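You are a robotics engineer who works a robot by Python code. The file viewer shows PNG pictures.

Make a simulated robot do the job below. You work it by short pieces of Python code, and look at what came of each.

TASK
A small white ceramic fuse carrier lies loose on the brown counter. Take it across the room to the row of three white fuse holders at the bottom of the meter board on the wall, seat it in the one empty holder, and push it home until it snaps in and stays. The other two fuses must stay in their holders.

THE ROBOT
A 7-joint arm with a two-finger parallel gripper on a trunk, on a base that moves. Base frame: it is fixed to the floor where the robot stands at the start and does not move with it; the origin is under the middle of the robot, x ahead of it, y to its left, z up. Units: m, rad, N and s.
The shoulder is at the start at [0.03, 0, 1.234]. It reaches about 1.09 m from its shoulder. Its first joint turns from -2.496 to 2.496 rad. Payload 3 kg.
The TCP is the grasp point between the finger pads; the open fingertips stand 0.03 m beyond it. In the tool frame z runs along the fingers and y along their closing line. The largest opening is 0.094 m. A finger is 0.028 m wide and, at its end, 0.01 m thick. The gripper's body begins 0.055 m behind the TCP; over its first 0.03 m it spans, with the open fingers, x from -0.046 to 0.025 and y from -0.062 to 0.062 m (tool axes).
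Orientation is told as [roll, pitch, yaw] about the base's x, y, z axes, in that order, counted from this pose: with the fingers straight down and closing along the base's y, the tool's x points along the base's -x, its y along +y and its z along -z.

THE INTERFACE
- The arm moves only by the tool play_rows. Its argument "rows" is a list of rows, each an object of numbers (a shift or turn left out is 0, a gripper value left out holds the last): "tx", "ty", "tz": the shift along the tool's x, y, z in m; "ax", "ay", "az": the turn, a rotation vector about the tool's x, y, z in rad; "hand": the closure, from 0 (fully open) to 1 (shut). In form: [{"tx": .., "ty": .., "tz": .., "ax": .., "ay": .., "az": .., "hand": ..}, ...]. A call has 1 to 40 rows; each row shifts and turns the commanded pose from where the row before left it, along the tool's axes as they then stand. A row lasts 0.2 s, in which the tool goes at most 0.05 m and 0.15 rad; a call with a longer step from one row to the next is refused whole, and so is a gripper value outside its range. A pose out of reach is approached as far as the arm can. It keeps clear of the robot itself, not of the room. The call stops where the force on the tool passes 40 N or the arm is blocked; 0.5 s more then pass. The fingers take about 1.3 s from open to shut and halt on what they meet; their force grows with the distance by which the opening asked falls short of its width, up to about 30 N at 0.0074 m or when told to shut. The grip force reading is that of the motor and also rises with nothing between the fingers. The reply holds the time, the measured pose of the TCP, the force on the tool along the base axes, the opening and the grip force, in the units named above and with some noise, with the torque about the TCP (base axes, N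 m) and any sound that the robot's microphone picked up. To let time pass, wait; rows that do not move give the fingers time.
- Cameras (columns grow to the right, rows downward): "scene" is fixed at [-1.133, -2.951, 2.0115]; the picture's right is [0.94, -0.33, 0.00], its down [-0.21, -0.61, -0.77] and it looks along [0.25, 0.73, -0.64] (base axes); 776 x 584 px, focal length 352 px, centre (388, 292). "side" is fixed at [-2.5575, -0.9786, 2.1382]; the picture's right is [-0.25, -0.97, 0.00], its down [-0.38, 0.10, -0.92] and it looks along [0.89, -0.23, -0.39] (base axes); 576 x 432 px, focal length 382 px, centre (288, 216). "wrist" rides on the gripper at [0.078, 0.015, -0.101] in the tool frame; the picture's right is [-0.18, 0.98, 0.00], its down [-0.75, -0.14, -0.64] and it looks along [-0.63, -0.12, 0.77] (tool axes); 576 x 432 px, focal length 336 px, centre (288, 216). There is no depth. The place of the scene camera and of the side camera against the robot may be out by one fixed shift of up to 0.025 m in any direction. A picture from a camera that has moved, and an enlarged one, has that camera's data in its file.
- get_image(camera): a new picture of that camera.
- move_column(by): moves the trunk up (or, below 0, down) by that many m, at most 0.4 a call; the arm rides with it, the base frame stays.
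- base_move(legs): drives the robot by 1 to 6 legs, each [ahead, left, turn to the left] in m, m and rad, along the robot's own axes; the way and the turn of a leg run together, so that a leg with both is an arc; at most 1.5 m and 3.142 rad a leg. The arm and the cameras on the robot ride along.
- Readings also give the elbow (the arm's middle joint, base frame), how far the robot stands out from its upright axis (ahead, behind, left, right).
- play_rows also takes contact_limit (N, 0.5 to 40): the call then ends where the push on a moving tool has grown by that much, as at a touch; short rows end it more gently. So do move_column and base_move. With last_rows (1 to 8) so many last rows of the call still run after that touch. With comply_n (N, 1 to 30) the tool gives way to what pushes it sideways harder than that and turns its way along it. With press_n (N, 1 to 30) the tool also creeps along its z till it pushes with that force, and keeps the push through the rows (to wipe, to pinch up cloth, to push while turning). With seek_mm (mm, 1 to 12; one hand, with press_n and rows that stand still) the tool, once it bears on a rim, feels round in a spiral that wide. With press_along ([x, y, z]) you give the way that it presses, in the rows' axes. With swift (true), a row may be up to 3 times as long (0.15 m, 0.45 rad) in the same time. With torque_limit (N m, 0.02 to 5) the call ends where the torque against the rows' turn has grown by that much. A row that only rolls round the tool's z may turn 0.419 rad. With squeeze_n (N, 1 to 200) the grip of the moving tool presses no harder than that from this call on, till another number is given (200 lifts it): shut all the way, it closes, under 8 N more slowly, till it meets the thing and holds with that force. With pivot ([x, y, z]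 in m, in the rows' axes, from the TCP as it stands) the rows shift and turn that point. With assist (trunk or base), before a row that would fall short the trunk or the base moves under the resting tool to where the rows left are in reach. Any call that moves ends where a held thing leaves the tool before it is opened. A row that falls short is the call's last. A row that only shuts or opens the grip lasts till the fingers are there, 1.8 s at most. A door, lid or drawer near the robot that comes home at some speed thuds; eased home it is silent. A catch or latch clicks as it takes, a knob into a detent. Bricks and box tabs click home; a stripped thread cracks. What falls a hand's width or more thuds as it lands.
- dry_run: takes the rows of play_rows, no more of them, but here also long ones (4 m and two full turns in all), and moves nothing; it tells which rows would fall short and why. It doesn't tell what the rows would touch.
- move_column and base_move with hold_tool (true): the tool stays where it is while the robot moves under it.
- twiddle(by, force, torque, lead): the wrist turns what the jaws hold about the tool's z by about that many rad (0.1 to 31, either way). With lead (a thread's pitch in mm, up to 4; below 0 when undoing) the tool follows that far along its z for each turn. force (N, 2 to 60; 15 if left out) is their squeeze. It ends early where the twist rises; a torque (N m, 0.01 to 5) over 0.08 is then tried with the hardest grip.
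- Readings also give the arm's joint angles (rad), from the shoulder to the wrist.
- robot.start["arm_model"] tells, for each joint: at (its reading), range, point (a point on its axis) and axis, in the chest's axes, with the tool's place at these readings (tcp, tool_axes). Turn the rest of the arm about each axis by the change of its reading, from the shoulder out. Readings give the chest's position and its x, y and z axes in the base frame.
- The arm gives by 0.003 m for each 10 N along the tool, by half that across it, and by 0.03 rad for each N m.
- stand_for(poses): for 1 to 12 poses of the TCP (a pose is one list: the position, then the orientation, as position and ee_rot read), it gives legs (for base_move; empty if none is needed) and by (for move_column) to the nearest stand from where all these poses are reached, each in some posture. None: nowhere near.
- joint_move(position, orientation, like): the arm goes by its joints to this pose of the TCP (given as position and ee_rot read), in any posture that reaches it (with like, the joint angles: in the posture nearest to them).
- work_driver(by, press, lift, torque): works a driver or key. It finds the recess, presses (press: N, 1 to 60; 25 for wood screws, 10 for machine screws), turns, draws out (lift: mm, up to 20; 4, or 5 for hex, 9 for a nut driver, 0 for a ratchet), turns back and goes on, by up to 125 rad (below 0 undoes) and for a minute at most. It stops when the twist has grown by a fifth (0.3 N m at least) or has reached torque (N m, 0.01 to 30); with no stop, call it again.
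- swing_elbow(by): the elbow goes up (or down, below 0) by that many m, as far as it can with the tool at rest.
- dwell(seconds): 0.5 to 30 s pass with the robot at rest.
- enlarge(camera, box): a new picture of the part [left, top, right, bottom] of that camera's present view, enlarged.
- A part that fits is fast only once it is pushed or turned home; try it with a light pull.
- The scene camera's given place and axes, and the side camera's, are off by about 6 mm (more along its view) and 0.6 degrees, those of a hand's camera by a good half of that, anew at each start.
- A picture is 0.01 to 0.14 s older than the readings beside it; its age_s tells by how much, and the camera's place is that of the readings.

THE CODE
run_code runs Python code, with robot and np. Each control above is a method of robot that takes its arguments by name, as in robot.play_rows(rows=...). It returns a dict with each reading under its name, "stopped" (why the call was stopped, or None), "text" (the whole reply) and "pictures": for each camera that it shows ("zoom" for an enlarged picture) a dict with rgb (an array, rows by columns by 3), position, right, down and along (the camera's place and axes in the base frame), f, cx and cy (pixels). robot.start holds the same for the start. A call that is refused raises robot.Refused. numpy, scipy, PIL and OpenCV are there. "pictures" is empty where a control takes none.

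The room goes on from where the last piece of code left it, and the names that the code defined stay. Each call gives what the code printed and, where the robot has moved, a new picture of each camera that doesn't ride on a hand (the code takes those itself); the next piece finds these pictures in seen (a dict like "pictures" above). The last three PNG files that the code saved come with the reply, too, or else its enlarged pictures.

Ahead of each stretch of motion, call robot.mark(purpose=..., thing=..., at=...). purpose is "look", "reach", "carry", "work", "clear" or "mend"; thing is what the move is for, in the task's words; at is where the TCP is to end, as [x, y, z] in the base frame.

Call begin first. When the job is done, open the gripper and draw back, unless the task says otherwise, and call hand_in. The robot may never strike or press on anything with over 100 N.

Request:
begin()

```text
The code runs in /workdir/runs/start0.
t: 0.0
position: [0.5687, -0.0316, 1.5418]
ee_rot: [0.0, 0.002, 0.0]
wrist_force: [-0.2, 0.0, 0.0]
moment: [0.02, -0.02, 0.03]
grip_width: 0.094
gripper_force: 0.1
joint angles: [0.096, 0.201, -0.019, 0.129, 0.035, 0.674, -0.058]
elbow: [0.3382, -0.0175, 1.752]
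trunk travel left (down, up): [-0.326, 0.064]
robot x, y, heading: [0.0002, -0.0003, 0.002]
stands out: [0.624, 0.3, 0.268, 0.27]
chest position: [0.0035, 0.0003, 1.319]
chest axes: [[1.0, 0.0, -0.0024], [0.0, 1.0, -0.0003], [0.0024, 0.0003, 1.0]]
at 0 s; pictures: scene, side
```

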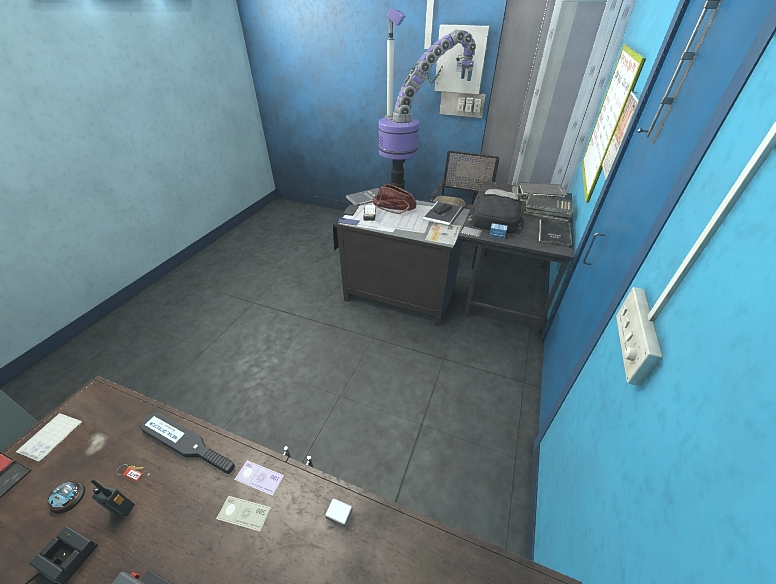

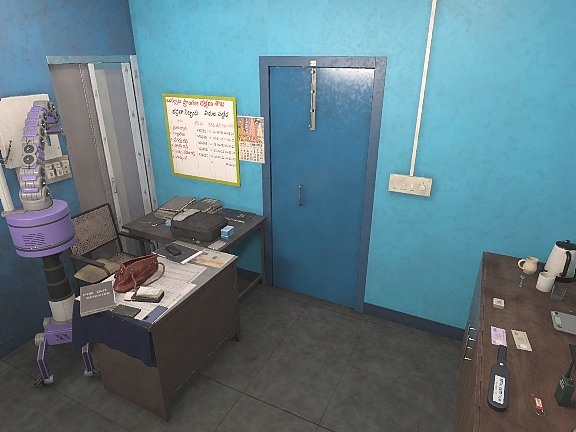

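```python
import json
from PIL import Image
print({k:v for k,v in robot.start.items() if k not in('pictures',)})
def save(p,name,scale=1):
    im=Image.fromarray(np.asarray(p['rgb']).astype(np.uint8))
    if scale!=1: im=im.resize((int(im.width*scale),int(im.height*scale)),Image.LANCZOS)
    im.save(name)
def zoom(cam,box,name):
    r=robot.enlarge(camera=cam,box=box); p=r['pictures']['zoom']; save(p,name); 
    print({k:v for k,v in p.items() if k!='rgb'},p['rgb'].shape); return p
z1=zoom('scene',[300,480,380,545],'a.png')
z2=zoom('scene',[420,70,510,130],'b.png')
z3=zoom('side',[470,280,530,325],'c.png')
```

```text
{'stopped': None, 'text': 't: 0.0\nposition: [0.5687, -0.0316, 1.5418]\nee_rot: [0.0, 0.002, 0.0]\nwrist_force: [-0.2, 0.0, 0.0]\nmoment: [0.02, -0.02, 0.03]\ngrip_width: 0.094\ngripper_force: 0.1\njoint angles: [0.096, 0.201, -0.019, 0.129, 0.035, 0.674, -0.058]\nelbow: [0.3382, -0.0175, 1.752]\ntrunk travel left (down, up): [-0.326, 0.064]\nrobot x, y, heading: [0.0002, -0.0003, 0.002]\nstands out: [0.624, 0.3, 0.268, 0.27]\nchest position: [0.0035, 0.0003, 1.319]\nchest axes: [[1.0, 0.0, -0.0024], [0.0, 1.0, -0.0003], [0.0024, 0.0003, 1.0]]', 't': 0.0, 'position': [0.5687, -0.0316, 1.5418], 'ee_rot': [0.0, 0.002, 0.0], 'wrist_force': [-0.2, 0.0, 0.0], 'moment': [0.02, -0.02, 0.03], 'grip_width': 0.094, 'gripper_force': 0.1, 'joint angles': [0.096, 0.201, -0.019, 0.129, 0.035, 0.674, -0.058], 'elbow': [0.3382, -0.0175, 1.752], 'trunk travel left (down, up)': [-0.326, 0.064], 'robot x, y, heading': [0.0002, -0.0003, 0.002], 'stands out': [0.624, 0.3, 0.268, 0.27], 'chest position': [0.0035, 0.0003, 1.319], 'chest axes': [[1.0, 0.0, -0.0024], [0.0, 1.0, -0.0003], [0.0024, 0.0003, 1.0]], 'arm_model': {'at': [0.09547, 0.19984, -0.0192, 0.1295, 0.03508, 0.67405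, -0.05829], 'range': [[-2.46091, 2.46091], [-0.41888, 0.64577], [-0.62832, 0.62832], [-0.29671, 0.64577], [-2.86234, 2.86234], [-0.68068, 0.68068], [-3.00197, 3.00197]], 'point': [[0.0271, -0.0004, -0.0841], [0.0664, -0.0043, 0.1307], [0.1429, -0.0104, 0.2434], [0.3348, -0.0187, 0.4329], [0.396, -0.0223, 0.4629], [0.5597, -0.0319, 0.4217], [0.5599, -0.0319, 0.3617]], 'axis': [[0.0024, 0.0003, -1.0], [0.2861, 2.9863, 0.0017], [1.6463, -0.1571, -1.1247], [0.2955, 3.9871, -0.1243], [0.8968, -0.0528, 0.4393], [0.1755, 2.9949, 0.0015], [0.0038, 0.0003, -1.0]], 'slides': [False, False, False, False, False, False, False], 'tcp': [0.5605, -0.0318, 0.2267], 'tool_axes': [[-1.0, 0.0003, -0.0038], [0.0003, 1.0, 0.0003], [0.0038, 0.0003, -1.0]]}}
{'position': array([-1.133 , -2.951 ,  2.0115]), 'right': array([ 0.9448, -0.3277,  0.    ]), 'down': array([-0.2099, -0.6052, -0.7679]), 'along': array([ 0.2516,  0.7255, -0.6406]), 'f': 3162.9, 'cx': 819.3, 'cy': -1689.1, 'age_s': 0.018} (584, 776, 3)
{'position': array([-1.133 , -2.951 ,  2.0115]), 'right': array([ 0.9448, -0.3277,  0.    ]), 'down': array([-0.2099, -0.6052, -0.7679]), 'along': array([ 0.2516,  0.7255, -0.6406]), 'f': 3035.3, 'cx': -275.9, 'cy': 1947.5, 'age_s': 0.018} (584, 776, 3)
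{'position': array([-2.5575, -0.9786,  2.1382]), 'right': array([-0.2521, -0.9677,  0.    ]), 'down': array([-0.3794,  0.0988, -0.9199]), 'along': array([ 0.8902, -0.2319, -0.3921]), 'f': 3667.6, 'cx': -1747.2, 'cy': -614.4, 'age_s': 0.013} (432, 576, 3)
at 0 s; pictures: a.png, b.png, c.png
```

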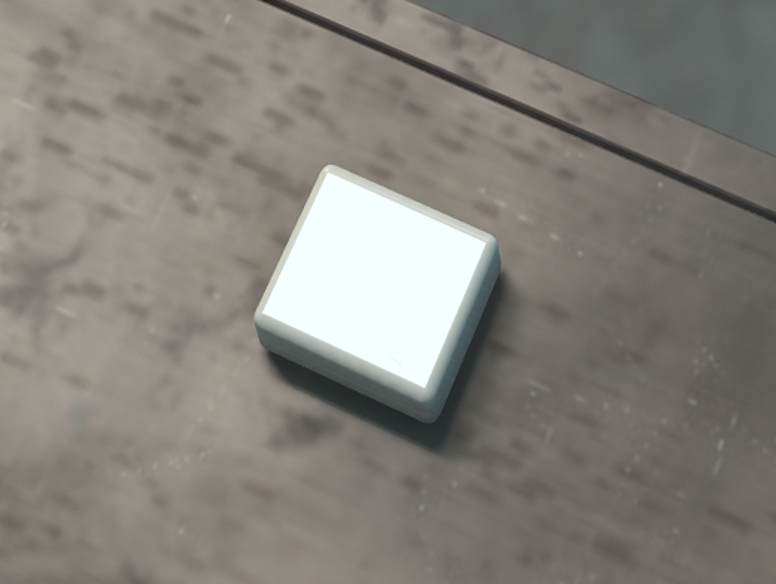

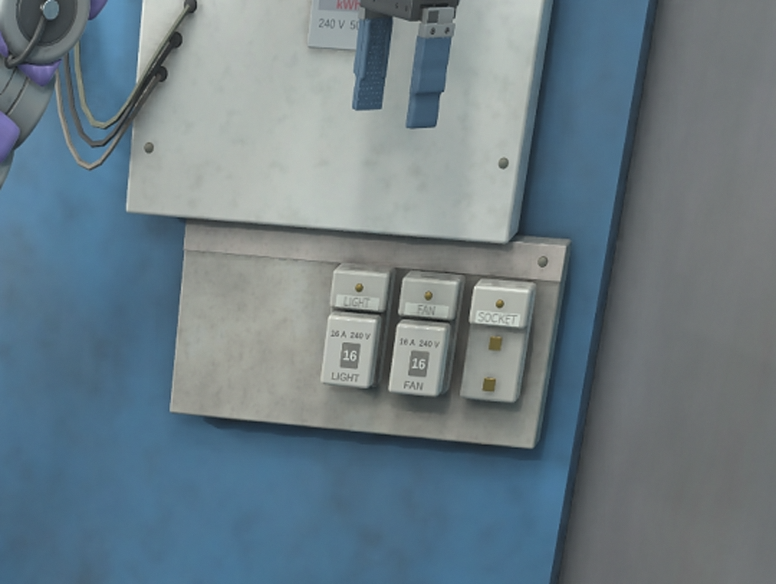

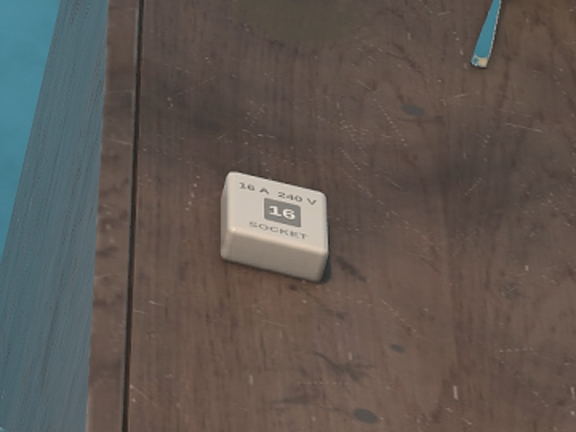

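```python
z4=zoom('scene',[448,88,492,121],'a.png')
z5=zoom('side',[30,145,86,187],'b.png')
z6=zoom('side',[482,291,514,315],'c.png')
```

```text
{'position': array([-1.133 , -2.951 ,  2.0115]), 'right': array([ 0.9448, -0.3277,  0.    ]), 'down': array([-0.2099, -0.6052, -0.7679]), 'along': array([ 0.2516,  0.7255, -0.6406]), 'f': 5632.5, 'cx': -924.0, 'cy': 3292.0, 'age_s': 0.018} (584, 776, 3)
{'position': array([-2.5575, -0.9786,  2.1382]), 'right': array([-0.2521, -0.9677,  0.    ]), 'down': array([-0.3794,  0.0988, -0.9199]), 'along': array([ 0.8902, -0.2319, -0.3921]), 'f': 3929.6, 'cx': 2653.7, 'cy': 730.3, 'age_s': 0.013} (432, 576, 3)
{'position': array([-2.5575, -0.9786,  2.1382]), 'right': array([-0.2521, -0.9677,  0.    ]), 'down': array([-0.3794,  0.0988, -0.9199]), 'along': array([ 0.8902, -0.2319, -0.3921]), 'f': 6112.6, 'cx': -3072.0, 'cy': -1176.0, 'age_s': 0.013} (432, 576, 3)
at 0 s; pictures: a.png, b.png, c.png
```

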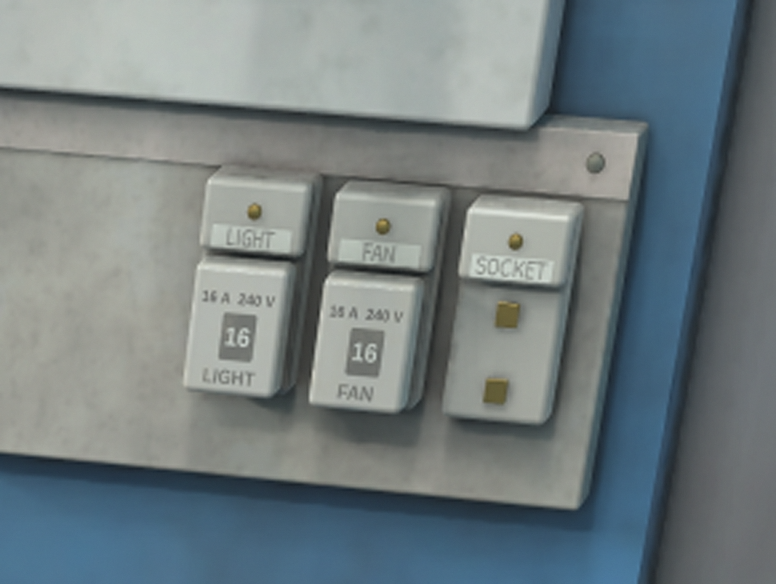

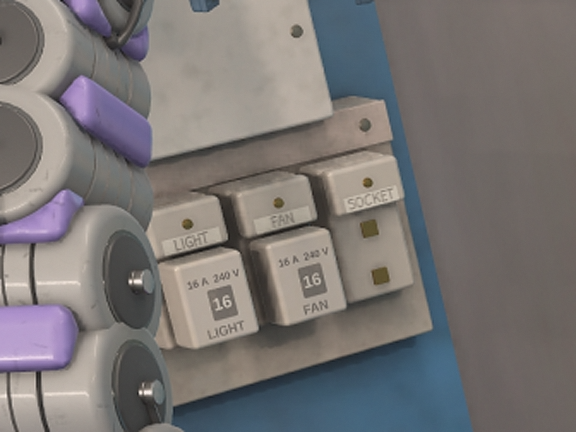

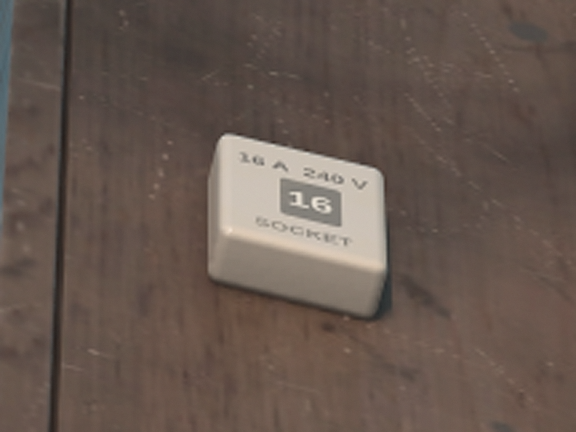

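```python
np.set_printoptions(precision=4,suppress=True)
def ray(p,u,v):
    d=np.array(p['along'])+np.array(p['right'])*(u-p['cx'])/p['f']+np.array(p['down'])*(v-p['cy'])/p['f']
    return np.array(p['position'],float),d/np.linalg.norm(d)
def tri(*obs):
    A=np.zeros((3,3));b=np.zeros(3);R=[ray(*o) for o in obs]
    for o,d in R:
        M=np.eye(3)-np.outer(d,d);A+=M;b+=M@o
    x=np.linalg.solve(A,b)
    return x,[round(float(np.linalg.norm(np.cross(x-o,d))),4) for o,d in R]
def onz(p,u,v,z):
    o,d=ray(p,u,v);return o+d*(z-o[2])/d[2]
def proj(p,X):
    d=np.array(X)-p['position'];z=d@p['along']
    return np.array([p['cx']+p['f']*(d@p['right'])/z,p['cy']+p['f']*(d@p['down'])/z])
for n,a,b in [('screwL',(254,211),(188,224)),('screwF',(383,226),(279,202)),('screwS',(515,241),(368,182)),('c1',(507,315),(369,229)),('c2',(495,391),(380,276)),('16L',(237,338),(222,302)),('16F',(364,353),(312,280)),('bscrew',(596,162),(364,125)),('bcorner',(579,508),(432,330))]:
    print(n,*tri((z4,*a),(z5,*b)))
# carrier top corners
for n,a,b in [('far-left(+x,+y)',(491,238),(224,135)),('far-right',(429,392),(383,171)),('near-right',(259,317),(385,268)),('near-left',(329,168),(220,229))]:
    print(n,*tri((z1,*a),(z6,*b)))
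S=robot.start['pictures']['scene'];D=robot.start['pictures']['side']
save(S,'a.png',2);save(D,'b.png',2.5)
w=robot.get_image(camera='wrist')['pictures']['wrist'];save(w,'c.png')
```

```text
screwL [0.5872 0.0603 1.3466] [0.0074, 0.0074]
screwF [0.6406 0.0143 1.3451] [0.0079, 0.0079]
screwS [ 0.6943 -0.0324  1.3431] [0.0079, 0.0079]
c1 [ 0.7017 -0.0234  1.305 ] [0.0078, 0.0078]
c2 [ 0.7012 -0.0236  1.2678] [0.0079, 0.0079]
16L [0.5795 0.0484 1.2881] [0.0081, 0.0081]
16F [0.6322 0.0024 1.2863] [0.008, 0.008]
bscrew [ 0.7414 -0.025   1.3763] [0.0077, 0.0077]
bcorner [ 0.7586 -0.0345  1.2067] [0.0076, 0.0076]
far-left(+x,+y) [-1.109  -2.5512  0.8721] [0.0029, 0.0029]
far-right [-1.1397 -2.5882  0.8724] [0.0045, 0.0045]
near-right [-1.1855 -2.5491  0.8709] [0.0038, 0.0038]
near-left [-1.1536 -2.5122  0.8703] [0.0021, 0.0021]
at 0 s; pictures: a.png, b.png, c.png
```

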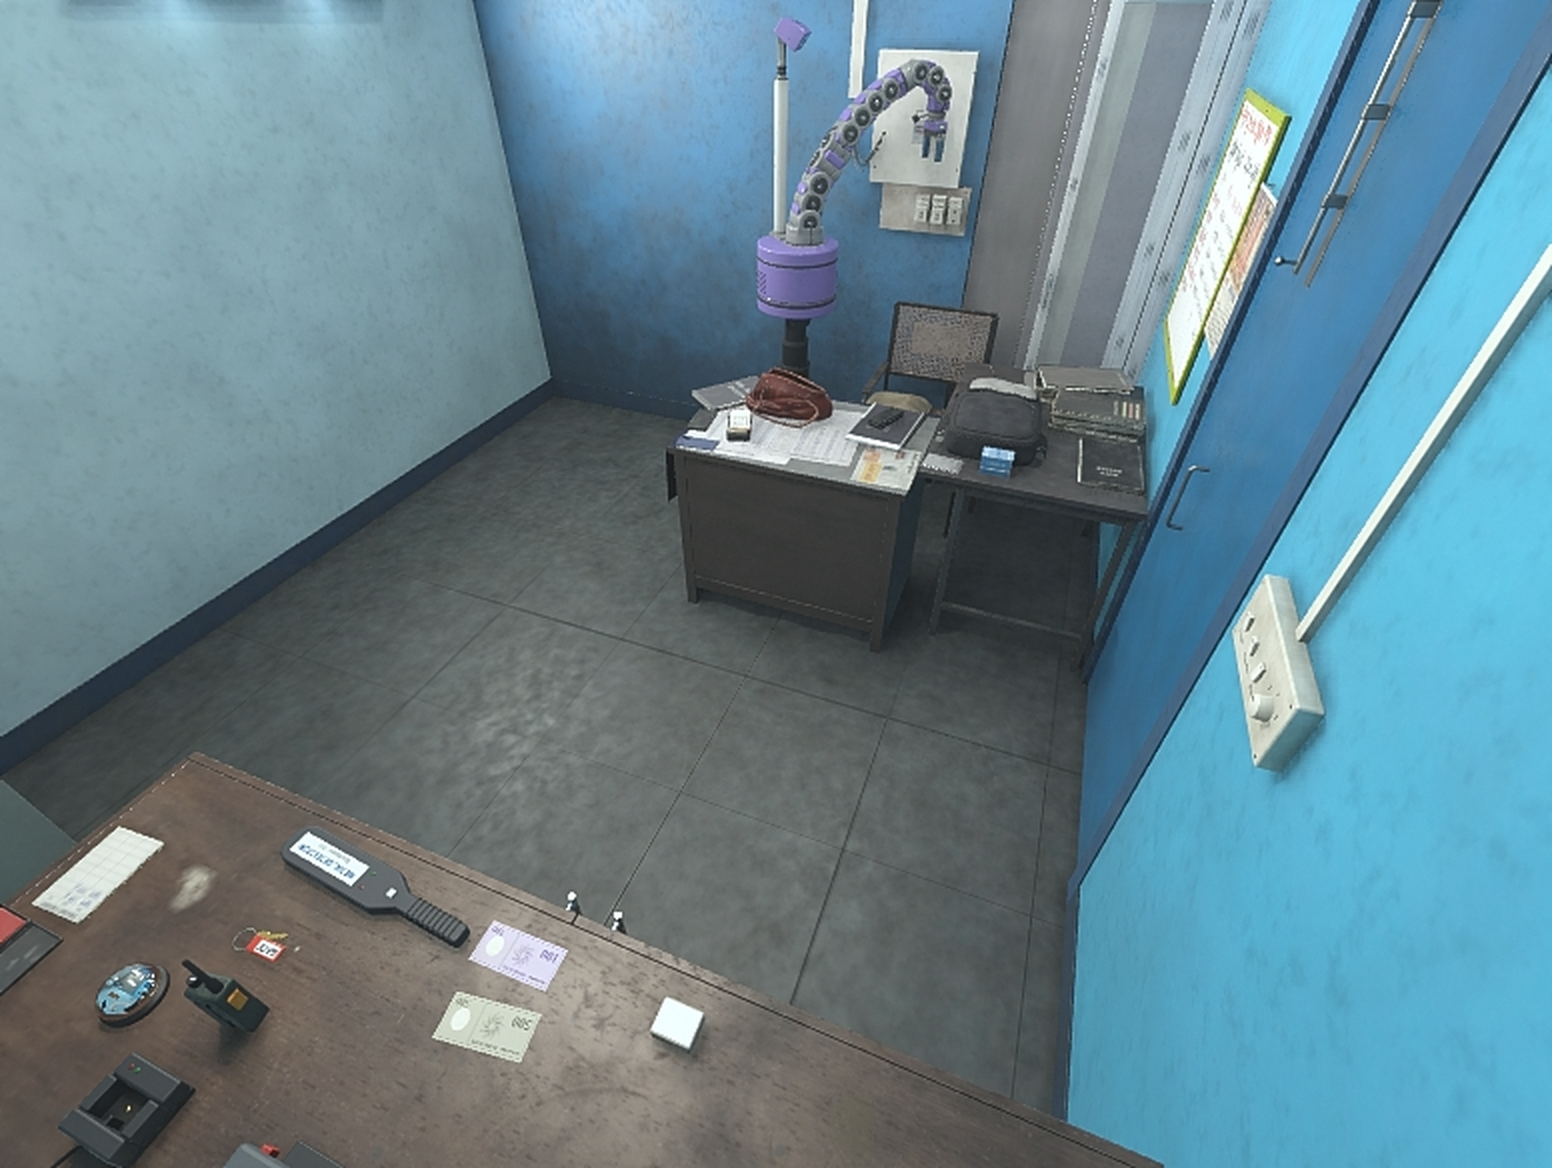

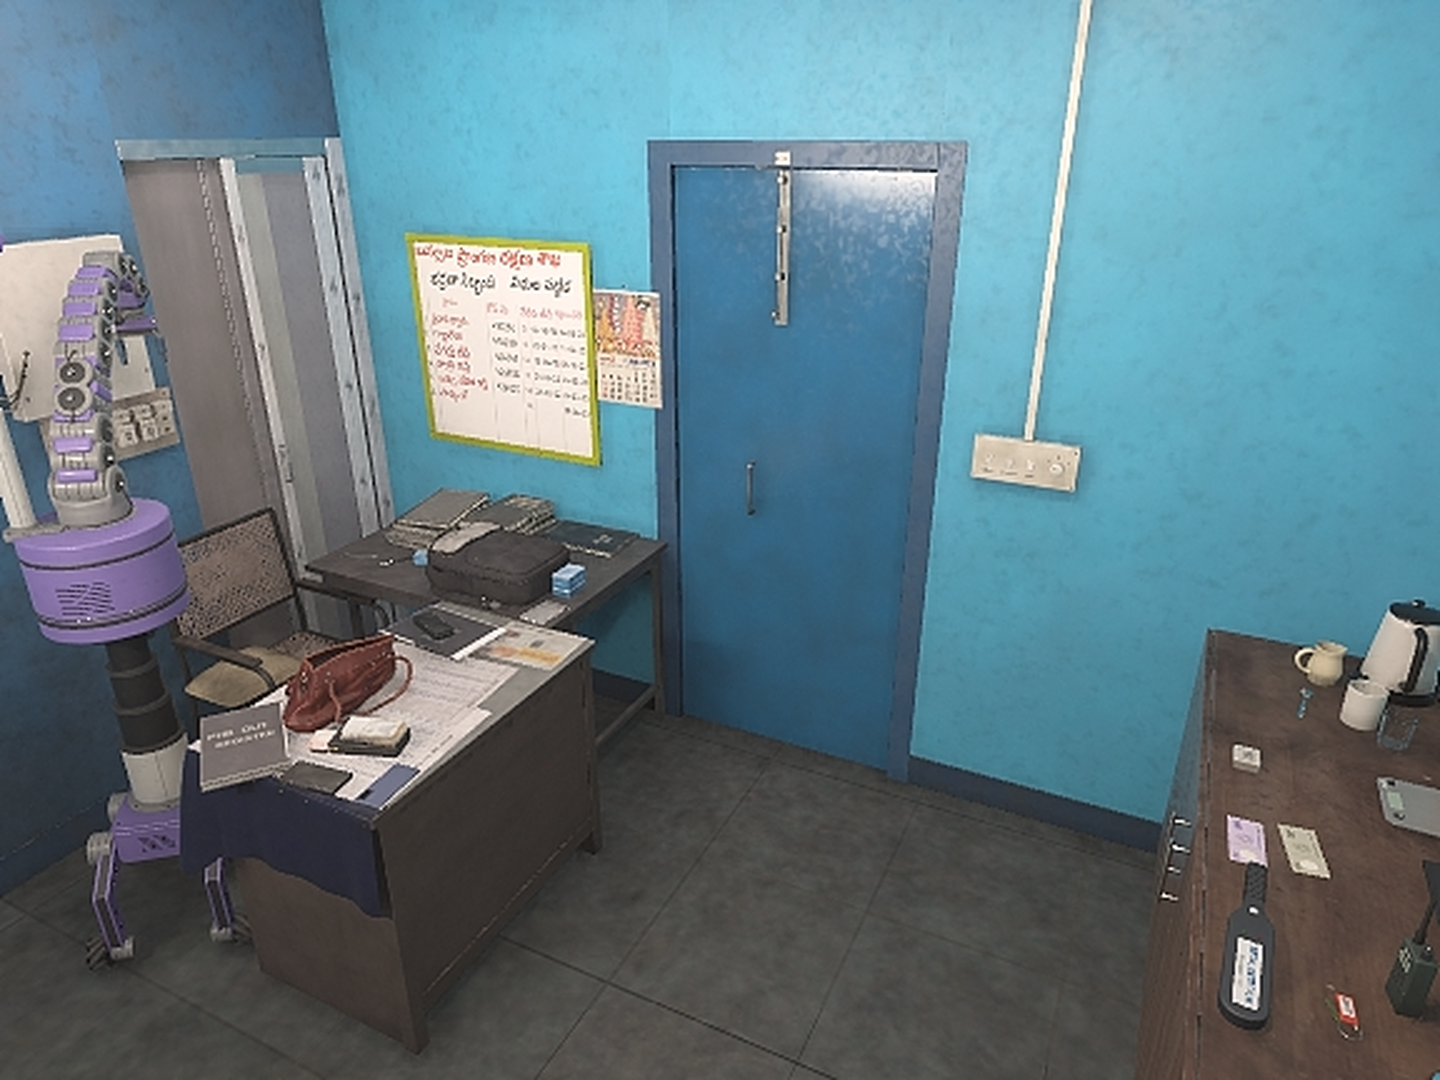

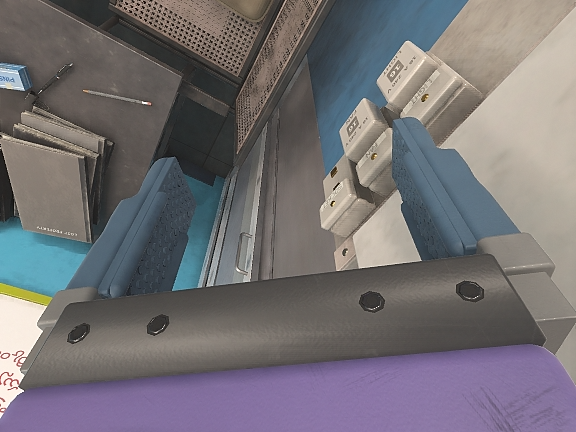

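```python
th=np.arctan2(-0.0927,0.1071);print(np.degrees(th))
U=np.array([np.cos(th),np.sin(th),0]);N=np.array([-np.sin(th),np.cos(th),0]);Z=np.array([0,0,1.])
def rm(x):return np.array([x@U,x@N,x[2]])
def s(u,v,z):return rm(onz(S,u/2,v/2,z))
def d(u,v,z):return rm(onz(D,u/2.5,v/2.5,z))
def t2(a,b):
    x,e=tri((S,a[0]/2,a[1]/2),(D,b[0]/2.5,b[1]/2.5));return rm(x),e
print('corner floor',s(555,396,0),'backwall',s(690,421,0),'left wall',s(0,775,0),s(300,570,0))
print('desk feet',s(692,602,0),s(877,651,0),d(418,1052,0),d(597,853,0),d(262,972,0))
print('desk top',t2((676,446),(380,812)),t2((907,494),(594,640)))
print('register',t2((692,391),(200,717)),t2((714,411),(201,791)))
print('counter',s(193,753,.845),s(1160,1165,.845),d(1210,629,.845),d(1190,1079,.845))
print('handles',t2((572,898),(1163,893)),t2((618,917),(1170,868)))
print('chair',t2((897,303),(178,545)),t2((998,315),(272,508)), t2((866,392),(262,668)))
print('right wall',d(680,715,0),d(905,783,0),d(1155,852,0))
print('robot feet',d(100,965,0),d(228,945,0))
print('board',t2((979,52),(120,236)),rm(np.array([0.7586,-0.0345,1.2067])),rm(np.array([0.7017,-0.0234,1.305])),rm(np.array([0.6322,0.0024,1.2863])))
print('tcp',rm(np.array(robot.start['position'])),'fuse',rm(np.array([-1.147,-2.550,0.871])))
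print({k:v for k,v in w.items() if k!='rgb'})
wz1=zoom('wrist',[300,30,500,250],'a.png')
zz=zoom('side',[0,190,160,400],'b.png')
zz2=zoom('scene',[370,0,520,130],'c.png')
```

```text
-40.87770218821636
corner floor [-1.879   0.5178  0.    ] backwall [-0.8942  0.5291  0.    ] left wall [-1.873  -2.6331  0.    ] [-1.8761 -1.4464  0.    ]
desk feet [-0.1115 -0.9809  0.    ] [ 0.7118 -0.9723  0.    ] [-0.0944 -0.97    0.    ] [ 0.7186 -0.9776  0.    ] [-0.0935 -0.4064  0.    ]
desk top (array([-0.1037, -0.9939,  0.765 ]), [0.0011, 0.0011]) (array([ 0.7485, -0.9958,  0.7672]), [0.0045, 0.0045])
register (array([-0.1997, -0.6185,  0.879 ]), [0.0754, 0.0754]) (array([-0.184 , -0.5049,  0.6866]), [0.0214, 0.0214])
counter [-0.3349 -2.6001  0.845 ] [ 1.4572 -2.5844  0.845 ] [ 1.4652 -2.6004  0.845 ] [-0.0951 -2.601   0.845 ]
handles (array([ 0.4771, -2.5393,  0.7061]), [0.0183, 0.0183]) (array([ 0.5733, -2.5429,  0.7008]), [0.0249, 0.0249])
chair (array([0.3776, 0.2588, 0.9629]), [0.0151, 0.0151]) (array([0.8147, 0.3792, 0.9193]), [0.008, 0.008]) (array([ 0.3451, -0.0546,  0.6464]), [0.0016, 0.0016])
right wall [ 1.536  -0.8387  0.    ] [ 1.5108 -1.767   0.    ] [ 1.521  -2.5924  0.    ]
robot feet [-0.2768  0.0197  0.    ] [-0.0695 -0.2389  0.    ]
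board (array([0.5461, 0.4516, 1.8549]), [0.006, 0.006]) [0.5962 0.4704 1.2067] [0.5459 0.4415 1.305 ] [0.4764 0.4156 1.2863]
tcp [0.4507 0.3483 1.5418] fuse [ 0.8016 -2.6787  0.871 ]
{'position': array([ 0.4898, -0.0171,  1.6417]), 'right': array([ 0.1872,  0.9823, -0.0013]), 'down': array([ 0.7543, -0.1429,  0.6408]), 'along': array([ 0.6293, -0.121 , -0.7677]), 'f': 335.6, 'cx': 288.0, 'cy': 216.0, 'age_s': 0.034}
{'position': array([ 0.4898, -0.0171,  1.6417]), 'right': array([ 0.1872,  0.9823, -0.0013]), 'down': array([ 0.7543, -0.1429,  0.6408]), 'along': array([ 0.6293, -0.121 , -0.7677]), 'f': 658.9, 'cx': 68.1, 'cy': 365.2, 'age_s': 0.034} (432, 576, 3)
{'position': array([-2.5575, -0.9786,  2.1382]), 'right': array([-0.2521, -0.9677,  0.    ]), 'down': array([-0.3794,  0.0988, -0.9199]), 'along': array([ 0.8902, -0.2319, -0.3921]), 'f': 785.9, 'cx': 592.5, 'cy': 53.5, 'age_s': 0.013} (432, 576, 3)
{'position': array([-1.133 , -2.951 ,  2.0115]), 'right': array([ 0.9448, -0.3277,  0.    ]), 'down': array([-0.2099, -0.6052, -0.7679]), 'along': array([ 0.2516,  0.7255, -0.6406]), 'f': 1581.4, 'cx': 131.9, 'cy': 1311.8, 'age_s': 0.018} (584, 776, 3)
at 0 s; pictures: a.png, b.png, c.png
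```

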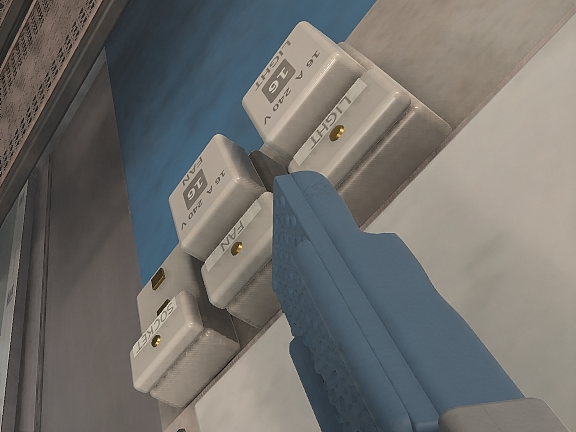

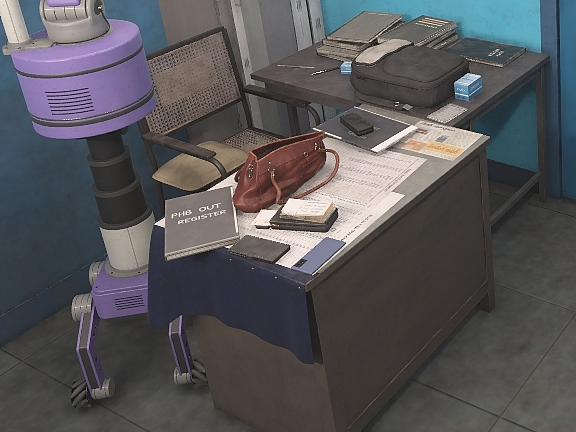

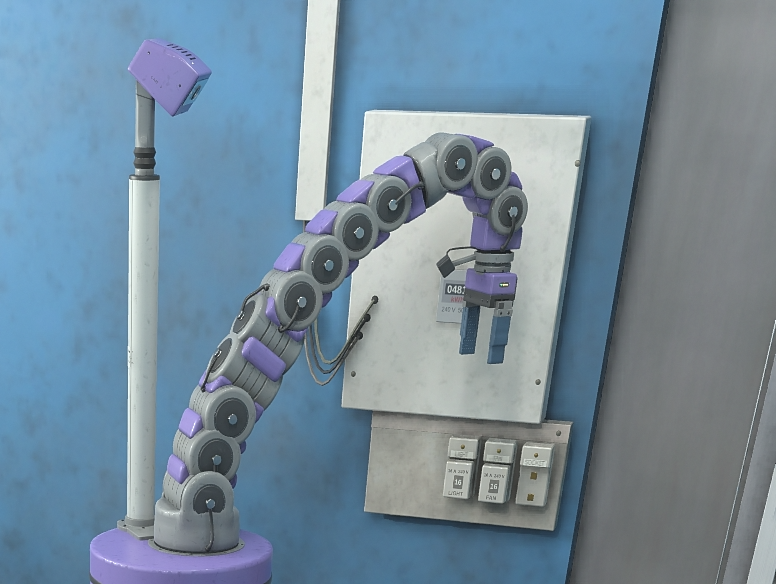

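```python
from scipy.spatial.transform import Rotation as Ro
import warnings;warnings.filterwarnings('ignore')
R0=np.diag([-1.,1,-1])
def Rof(e):return Ro.from_euler('xyz',e).as_matrix()@R0
def eof(R):return Ro.from_matrix(R@R0).as_euler('xyz')
def bs(u,n,z):return U*u+N*n+Z*z
Rins=np.column_stack([-Z,-U,N]);Rins2=np.column_stack([Z,U,N])
def pose(p,R):return [float(x) for x in list(p)+list(eof(R))]
for R in(Rins,Rins2):
    print(robot.stand_for(poses=[pose(bs(.546,n,1.286),R) for n in(.28,.35,.41)])['text'])
Rg=np.column_stack([-U,N,-Z])
print(robot.stand_for(poses=[pose(bs(.80,-2.679,z),Rg) for z in(.88,1.0)])['text'])
# snake joints from the picture, on the arm's plane
def onplane(p,u,v,P0,n):
    o,dd=ray(p,u,v);return o+dd*((np.array(P0)-o)@n)/(dd@n)
nn=np.array([np.sin(.096),np.cos(.096),0])
for uv in [(213,503),(216,459),(233,420),(301,301),(329,266),(358,232),(392,205),(458,163),(495,174),(512,210)]:
    print(onplane(zz2,*uv,np.array([.03,0,1.3])-nn*.04,nn))
zz3=zoom('side',[15,310,125,395],'a.png')
```

```text
legs: []
by: 0.0
legs: []
by: 0.0
legs: None
by: None
[ 0.0316 -0.0403  1.303 ]
[ 0.0347 -0.0406  1.3743]
[ 0.0635 -0.0434  1.4345]
[ 0.1759 -0.0542  1.6088]
[ 0.2218 -0.0587  1.6575]
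[ 0.2688 -0.0632  1.704 ]
[ 0.3248 -0.0686  1.74  ]
[ 0.4341 -0.0791  1.7949]
[ 0.5021 -0.0856  1.779 ]
[ 0.5408 -0.0894  1.7287]
{'position': array([-2.5575, -0.9786,  2.1382]), 'right': array([-0.2521, -0.9677,  0.    ]), 'down': array([-0.3794,  0.0988, -0.9199]), 'along': array([ 0.8902, -0.2319, -0.3921]), 'f': 1941.7, 'cx': 1396.0, 'cy': -477.7, 'age_s': 0.013} (432, 576, 3)
at 0 s; pictures: scene, side, a.png
```

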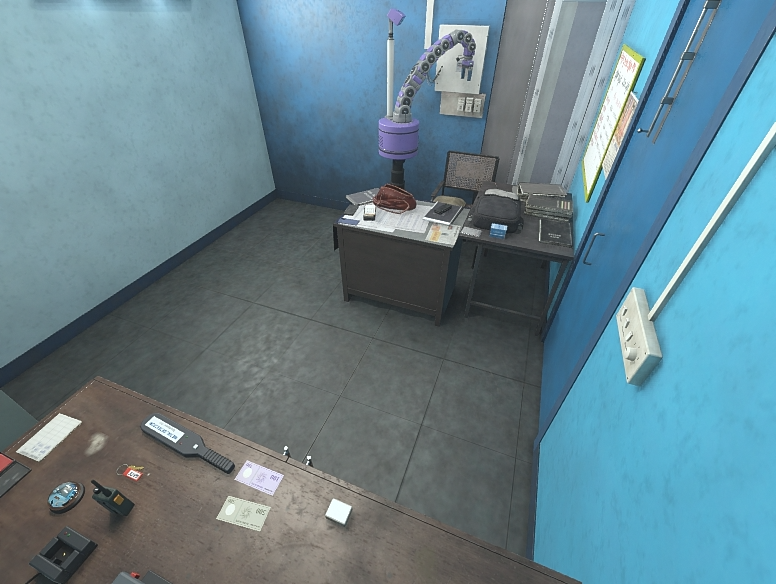

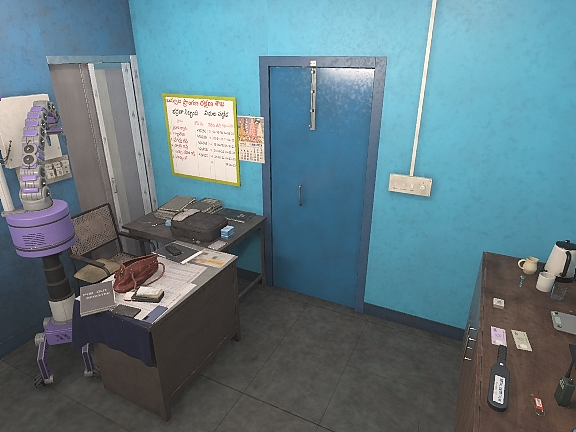

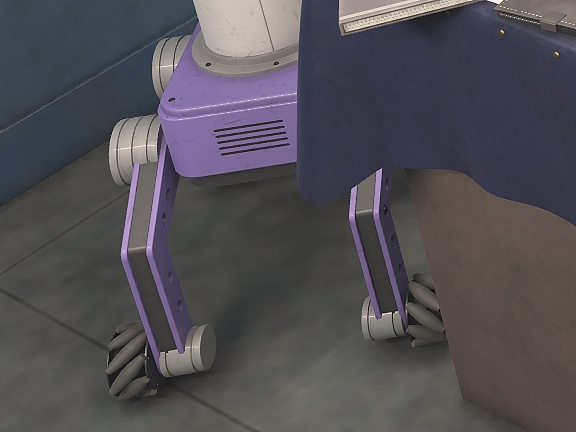

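```python
from scipy.optimize import least_squares
AM=robot.start['arm_model'];RNG=np.array(AM['range'])
def rx(a):c,s_=np.cos(a),np.sin(a);return np.array([[1,0,0],[0,c,-s_],[0,s_,c]])
def ry(a):c,s_=np.cos(a),np.sin(a);return np.array([[c,0,s_],[0,1,0],[-s_,0,c]])
def rz(a):c,s_=np.cos(a),np.sin(a);return np.array([[c,-s_,0],[s_,c,0],[0,0,1]])
L=.068
def fk(q,pts=False):
    p=np.array([.0271,0,.0015]);R=rz(-q[0]);P=[p]
    for f,a,ls in[(ry,q[1],[L]*3),(rx,q[2],[L]*2),(ry,q[3],[L]*4),(rz,q[4],[.061]),(ry,q[5],[L,L,.06]),(rz,q[6],[.135])]:
        for l in ls:
            R=R@f(a);p=p+R[:,2]*l;P.append(p)
    return (p,R,np.array(P)) if pts else (p,R)
p_,R_,P_=fk(AM['at'],True);print(p_,R_,P_[[2,4,8,9,12,13]])
def ik(p,R,q0):
    def f(q):
        a,b=fk(q);m=(q-RNG.mean(1))/(RNG[:,1]-RNG[:,0])*2
        return np.r_[(a-p)*100,Ro.from_matrix(b@R.T).as_rotvec()*30,0.1*m**3]
    r=least_squares(f,np.clip(q0,RNG[:,0]+1e-3,RNG[:,1]-1e-3),bounds=(RNG[:,0],RNG[:,1]))
    return r.x,np.linalg.norm(r.fun[:6])/100
def tochest(p,R,st,h):
    # st: room u,n,heading(room)
    c=bs(st[0],st[1],h);Rc=rz(st[2]+th);return Rc.T@(p-c)-[.0035,0,0],Rc.T@R
q0=np.array(AM['at'])
for h in(1.0,1.06,1.12,1.2):
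  for dist in(.55,.62,.7):
    q,e=ik(*tochest(bs(.8,-2.679,.88),Rg,(.8,-2.679+dist,-np.pi/2),h),q0);print('pick',h,dist,q,round(e,4))
for h in(1.0,1.1,1.2,1.319):
  for st in[(0,0,.71),(-.1,0,.71),(-.2,0,.71)]:
    for n in(.28,.41):
        q,e=ik(*tochest(bs(.546,n,1.286),Rins,st,h),[.5,0,0,.5,-1.5,.4,1]);print('ins',h,st,n,q,round(e,4))
```

```text
[ 0.56   -0.0312  0.225 ] [[-1.      0.0002  0.0013]
 [ 0.0002  1.     -0.0002]
 [-0.0013 -0.0002 -1.    ]] [[ 0.0669 -0.0038  0.1308]
 [ 0.1434 -0.0098  0.2431]
 [ 0.3353 -0.018   0.4316]
 [ 0.3963 -0.0216  0.4614]
 [ 0.5598 -0.0312  0.42  ]
 [ 0.5598 -0.0312  0.36  ]]
pick 1.0 0.55 [-0.1829  0.2341  0.2089  0.3988 -0.4263  0.2821 -1.3747] 0.0
pick 1.0 0.62 [-0.1444  0.2982  0.1275  0.3037 -0.1858  0.3412 -1.5294] 0.0
pick 1.0 0.7 [ 0.0318  0.3882 -0.023   0.1616  0.0187  0.4433 -1.5649] 0.0
pick 1.06 0.55 [-0.1861  0.2723  0.2201  0.4054 -0.4649  0.2361 -1.3515] 0.0
pick 1.06 0.62 [-0.169   0.3312  0.1526  0.3094 -0.2108  0.3    -1.5276] 0.0
pick 1.06 0.7 [ 0.0463  0.4159 -0.0341  0.1709  0.0231  0.4031 -1.5606] 0.0
pick 1.12 0.55 [-0.1914  0.3163  0.2235  0.4027 -0.4728  0.1953 -1.348 ] 0.0
pick 1.12 0.62 [-0.1645  0.3706  0.1477  0.3074 -0.1824  0.2638 -1.5438] 0.0
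pick 1.12 0.7 [ 0.0501  0.4512 -0.0368  0.1676  0.0176  0.3723 -1.5567] 0.0
pick 1.2 0.55 [-0.2045  0.3823  0.219   0.3846 -0.4097  0.1511 -1.3976] 0.0
pick 1.2 0.62 [ 0.0971  0.4305 -0.0831  0.2928  0.0729  0.2254 -1.5649] 0.0
pick 1.2 0.7 [ 0.0317  0.5094 -0.0226  0.1429  0.0022  0.3472 -1.5585] 0.0
ins 1.0 (0, 0, 0.71) 0.28 [ 0.5657  0.1701  0.1793  0.3551 -1.8735 -0.4963  1.2008] 0.0
ins 1.0 (0, 0, 0.71) 0.41 [ 0.3904  0.1906  0.0983  0.3389 -1.648  -0.4379  1.1976] 0.0
ins 1.0 (-0.1, 0, 0.71) 0.28 [ 1.2142  0.2922 -0.3101  0.1596 -1.1903 -0.5297  1.5309] 0.0
ins 1.0 (-0.1, 0, 0.71) 0.41 [ 0.9174  0.3243 -0.2546  0.1295 -1.2969 -0.447   1.5887] 0.0
ins 1.0 (-0.2, 0, 0.71) 0.28 [ 0.6744  0.4558  0.0504 -0.0347 -1.57   -0.5273  1.9127] 0.0264
ins 1.0 (-0.2, 0, 0.71) 0.41 [ 0.4889  0.4588  0.0447 -0.0378 -1.6345 -0.4581  1.9185] 0.0379
ins 1.1 (0, 0, 0.71) 0.28 [ 0.5811  0.205   0.1981  0.3969 -1.8906 -0.4868  0.9358] 0.0
ins 1.1 (0, 0, 0.71) 0.41 [ 0.351   0.2221  0.1581  0.3798 -1.6737 -0.4319  0.9257] 0.0
ins 1.1 (-0.1, 0, 0.71) 0.28 [ 0.7293  0.3032  0.023   0.2654 -1.6185 -0.537   1.1696] 0.0
ins 1.1 (-0.1, 0, 0.71) 0.41 [ 0.8748  0.3271 -0.2535  0.2091 -1.2311 -0.4655  1.2706] 0.0
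ins 1.1 (-0.2, 0, 0.71) 0.28 [ 0.6772  0.5032  0.0511 -0.0374 -1.5627 -0.5421  1.7818] 0.0065
ins 1.1 (-0.2, 0, 0.71) 0.41 [ 0.4936  0.5052  0.0454 -0.0396 -1.6034 -0.4707  1.786 ] 0.0181
ins 1.2 (0, 0, 0.71) 0.28 [ 0.5924  0.2603  0.2038  0.4147 -1.8873 -0.4865  0.7027] 0.0
ins 1.2 (0, 0, 0.71) 0.41 [ 0.3318  0.274   0.1957  0.3966 -1.6751 -0.4383  0.6965] 0.0
ins 1.2 (-0.1, 0, 0.71) 0.28 [ 0.7718  0.3455 -0.0124  0.2862 -1.5837 -0.5371  0.9598] 0.0
ins 1.2 (-0.1, 0, 0.71) 0.41 [ 0.8616  0.3675 -0.2572  0.2352 -1.2208 -0.4692  1.0516] 0.0
ins 1.2 (-0.2, 0, 0.71) 0.28 [ 0.7607  0.518  -0.0068  0.0153 -1.5722 -0.5359  1.5265] 0.0
ins 1.2 (-0.2, 0, 0.71) 0.41 [ 0.4961  0.5541  0.0456 -0.0413 -1.5722 -0.4766  1.6456] 0.0086
ins 1.319 (0, 0, 0.71) 0.28 [ 0.6008  0.346   0.1868  0.4055 -1.8471 -0.5005  0.4809] 0.0
ins 1.319 (0, 0, 0.71) 0.41 [ 0.3191  0.3566  0.2055  0.3869 -1.6393 -0.4628  0.4922] 0.0
ins 1.319 (-0.1, 0, 0.71) 0.28 [ 1.1046  0.4285 -0.2794  0.2443 -1.3623 -0.5206  0.8472] 0.0
ins 1.319 (-0.1, 0, 0.71) 0.41 [ 0.8488  0.4462 -0.2414  0.2236 -1.2758 -0.4604  0.8726] 0.0
ins 1.319 (-0.2, 0, 0.71) 0.28 [ 0.6875  0.6044  0.0445 -0.0288 -1.5577 -0.5456  1.4441] 0.0001
ins 1.319 (-0.2, 0, 0.71) 0.41 [ 0.4962  0.6132  0.0449 -0.0433 -1.5356 -0.4742  1.4755] 0.0116
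at 0 s; pictures: none, as the robot has not moved
```

```python
for uv in[(128,398),(428,345),(462,400)]:
    x=onz(zz3,*uv,0);print(x,rm(x))
for uv in[(165,200),(166,260),(238,240),(231,187),(156,224),(305,286)]:
    print('desk',rm(onz(zz,*uv,.775)))
def V(t):
    return np.eye(2) if abs(t)<1e-6 else np.array([[np.sin(t),-(1-np.cos(t))],[1-np.cos(t),np.sin(t)]])/t
def legs_for(W):
    out=[];path=[]
    for a,b in zip(W[:-1],W[1:]):
        a=np.array(a,float);b=np.array(b,float);t=b[2]-a[2];Ra=rz(a[2])[:2,:2]
        v=np.linalg.solve(V(t),Ra.T@(b[:2]-a[:2]));out.append([float(v[0]),float(v[1]),float(t)])
        for k in np.linspace(0,1,16):path.append(np.r_[a[:2]+Ra@V(t*k)@v*k,a[2]+t*k])
    return out,np.array(path)
from PIL import ImageDraw
def plan_pic(path,name,arm=(.62,-.03)):
    im=Image.new('RGB',(760,800),'white');dr=ImageDraw.Draw(im);T=lambda u,n:(200*(u+2),200*(.7-n))
    for b in[(-1.877,.52,1.52,-3.2),(-.18,-.38,.75,-1),(.33,.39,.85,-.2),(-.335,-2.6,1.465,-3.2),(.75,.1,1.5,-.8),(.1,.52,.6,.41)]:
        dr.rectangle([T(b[0],b[1]),T(b[2],b[3])],outline='black',width=2)
    for p in path:
        Rr=rz(p[2])[:2,:2];c=[T(*(p[:2]+Rr@np.array(k))) for k in[(.3,.27),(.3,-.27),(-.3,-.27),(-.3,.27)]]
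        dr.polygon(c,outline='blue');dr.line([T(*p[:2]),T(*(p[:2]+Rr@np.array(arm)))],fill='red')
    im.save(name)
W=[(0,0,.7154),(-.62,.0,-.45),(-.70,-1.1,-1.2),(-.2,-1.72,-1.17),(.55,-2.08,-1.17)]
lg,path=legs_for(W);print(np.array(lg));plan_pic(path,'a.png')
```

```text
[-0.2159  0.1994  0.    ] [-0.2938  0.0095  0.    ]
[-0.2189 -0.179   0.    ] [-0.0484 -0.2786  0.    ]
[-0.3345 -0.2422  0.    ] [-0.0944 -0.402   0.    ]
desk [-0.0391 -0.3271  0.775 ]
desk [-0.2346 -0.5893  0.775 ]
desk [-0.0834 -0.6929  0.775 ]
desk [ 0.1026 -0.4492  0.775 ]
desk [-0.1351 -0.4147  0.775 ]
desk [-0.1463 -1.0101  0.775 ]
[[-0.6508  0.0869 -1.1654]
 [ 0.7717 -0.8244 -0.75  ]
 [ 0.7626  0.23    0.03  ]
 [ 0.6241  0.5501  0.    ]]
at 0 s; pictures: a.png
```

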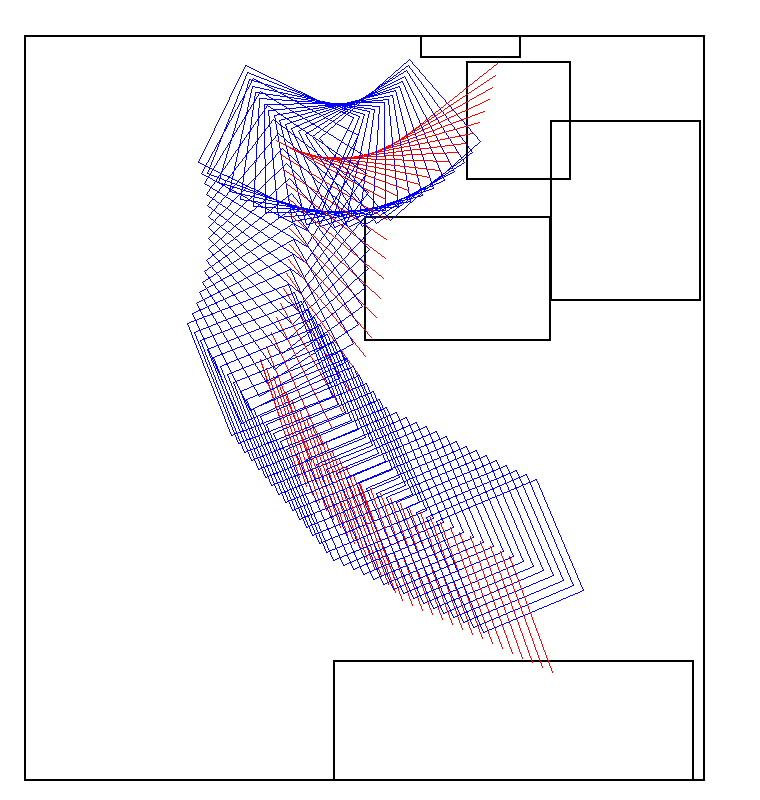

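```python
OB={'desk':(-.15,-.38,.75,-1.01),'book':(-.24,-.33,0,-.7),'chair':(.33,.39,.85,-.2),'counter':(-.335,-2.55,1.465,-3.2),'wall':(-3,2,3,.51)}
fp=np.array([(x,y) for x in np.linspace(-.3,.3,9) for y in(-.25,.25)]+[(x,y) for x in(-.3,.3) for y in np.linspace(-.25,.25,7)])
def clear(path):
    o={}
    for k,b in OB.items():
        m=[]
        for p in path:
            P=p[:2]+fp@rz(p[2])[:2,:2].T
            dx=np.maximum(np.maximum(b[0]-P[:,0],P[:,0]-b[2]),0);dy=np.maximum(np.maximum(b[3]-P[:,1],P[:,1]-b[1]),0)
            m.append(np.hypot(dx,dy).min())
        o[k]=np.array(m).reshape(-1,16).min(1).round(2)
    return o
W=[(0,0,.7154),(-.50,.09,.15),(-.82,-.45,-1.0),(-.55,-1.5,-1.17),(.55,-2.08,-1.17)]
lg,path=legs_for(W);print(np.array(lg));plan_pic(path,'a.png');print(clear(path))
```

```text
[[-0.4218  0.2953 -0.5654]
 [-0.0728 -0.6597 -1.15  ]
 [ 1.0559 -0.2518 -0.17  ]
 [ 0.9632  0.7865  0.    ]]
{'desk': array([0.  , 0.1 , 0.17, 0.24]), 'book': array([0.  , 0.01, 0.16, 0.47]), 'chair': array([0.  , 0.5 , 0.86, 1.18]), 'counter': array([2.16, 1.79, 0.75, 0.1 ]), 'wall': array([0.12, 0.13, 0.57, 1.64])}
at 0 s; pictures: a.png
```

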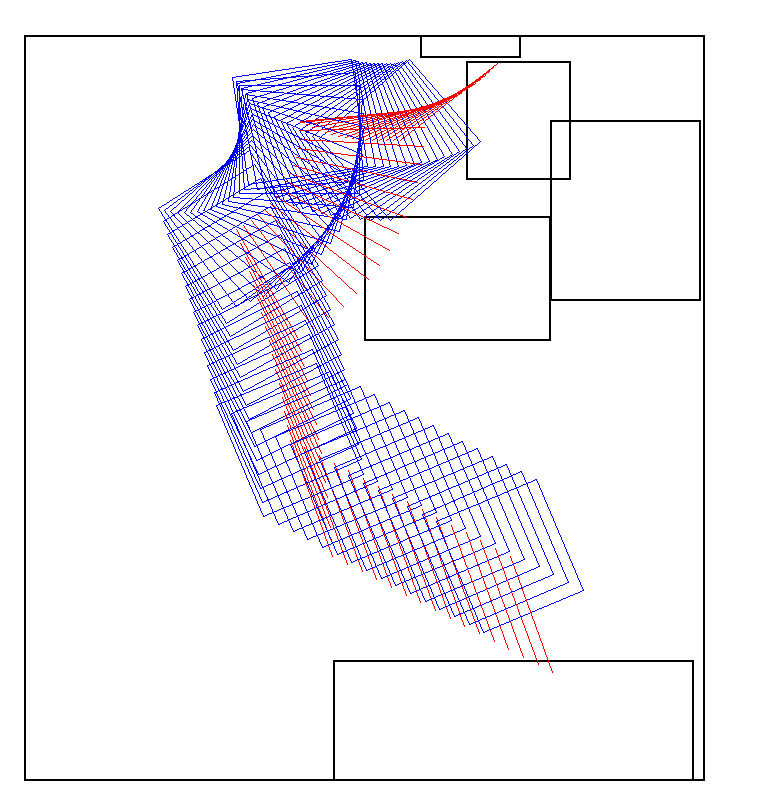

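```python
wz2=robot.enlarge(camera='wrist',box=[305,160,405,245])['pictures']['zoom']
def st_of(r):
    x,y,h=r['robot x, y, heading'];a=rm(np.array([x,y,0]));return np.array([a[0],a[1],(h-th+np.pi)%(2*np.pi)-np.pi])
def show(r):
    global last;last=r
    print(r['text']);print('room stand',st_of(r),'tcp',rm(np.array(r['position'])))
robot.mark(purpose='reach',thing='fuse carrier',at=[float(x) for x in bs(.80,-2.679,.88)])
r=robot.base_move(legs=lg[:3]);show(r)
if r['stopped'] is None and np.linalg.norm(st_of(r)-W[3])<.12:
    l2,_=legs_for([st_of(r),(.55,-2.07,-1.17)]);r=robot.base_move(legs=l2);show(r)
w1=robot.get_image(camera='wrist')['pictures']['wrist'];save(w1,'a.png');save(wz2,'b.png')
```

```text
t: 11.4
position: [-1.6235, -1.2755, 1.5427]
ee_rot: [0.0, 0.001, -1.901]
wrist_force: [-0.2, -0.4, 0.4]
moment: [-0.05, 0.0, 0.0]
grip_width: 0.094
gripper_force: 0.1
joint angles: [0.096, 0.199, -0.019, 0.129, 0.035, 0.674, -0.059]
elbow: [-1.5371, -1.064, 1.7508]
trunk travel left (down, up): [-0.326, 0.064]
robot x, y, heading: [-1.4085, -0.7491, -1.904]
stands out: [0.624, 0.299, 0.267, 0.261]
chest position: [-1.4098, -0.751, 1.3182]
chest axes: [[-0.3248, -0.9458, -0.0024], [0.9458, -0.3248, 0.0001], [-0.0009, -0.0022, 1.0]]
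cut short: leg 2
room stand [-0.5747 -1.4882 -1.1905] tcp [-0.3928 -2.0269  1.5427]
t: 17.8
position: [-1.1368, -2.4512, 1.541]
ee_rot: [-0.002, 0.003, -1.879]
wrist_force: [-0.2, 0.1, 0.6]
moment: [0.0, 0.02, 0.03]
grip_width: 0.094
gripper_force: 0.1
joint angles: [0.098, 0.201, -0.017, 0.129, 0.033, 0.674, -0.061]
elbow: [-1.0591, -2.2371, 1.7536]
trunk travel left (down, up): [-0.326, 0.064]
robot x, y, heading: [-0.9368, -1.917, -1.88]
stands out: [0.625, 0.299, 0.265, 0.267]
chest position: [-0.9354, -1.9225, 1.3185]
chest axes: [[-0.3022, -0.9532, -0.0027], [0.9532, -0.3022, -0.0013], [0.0004, -0.0029, 1.0]]
room stand [ 0.5463 -2.0625 -1.1665] tcp [ 0.7446 -2.5973  1.541 ]
at 18 s; pictures: scene, side, a.png, b.png
```

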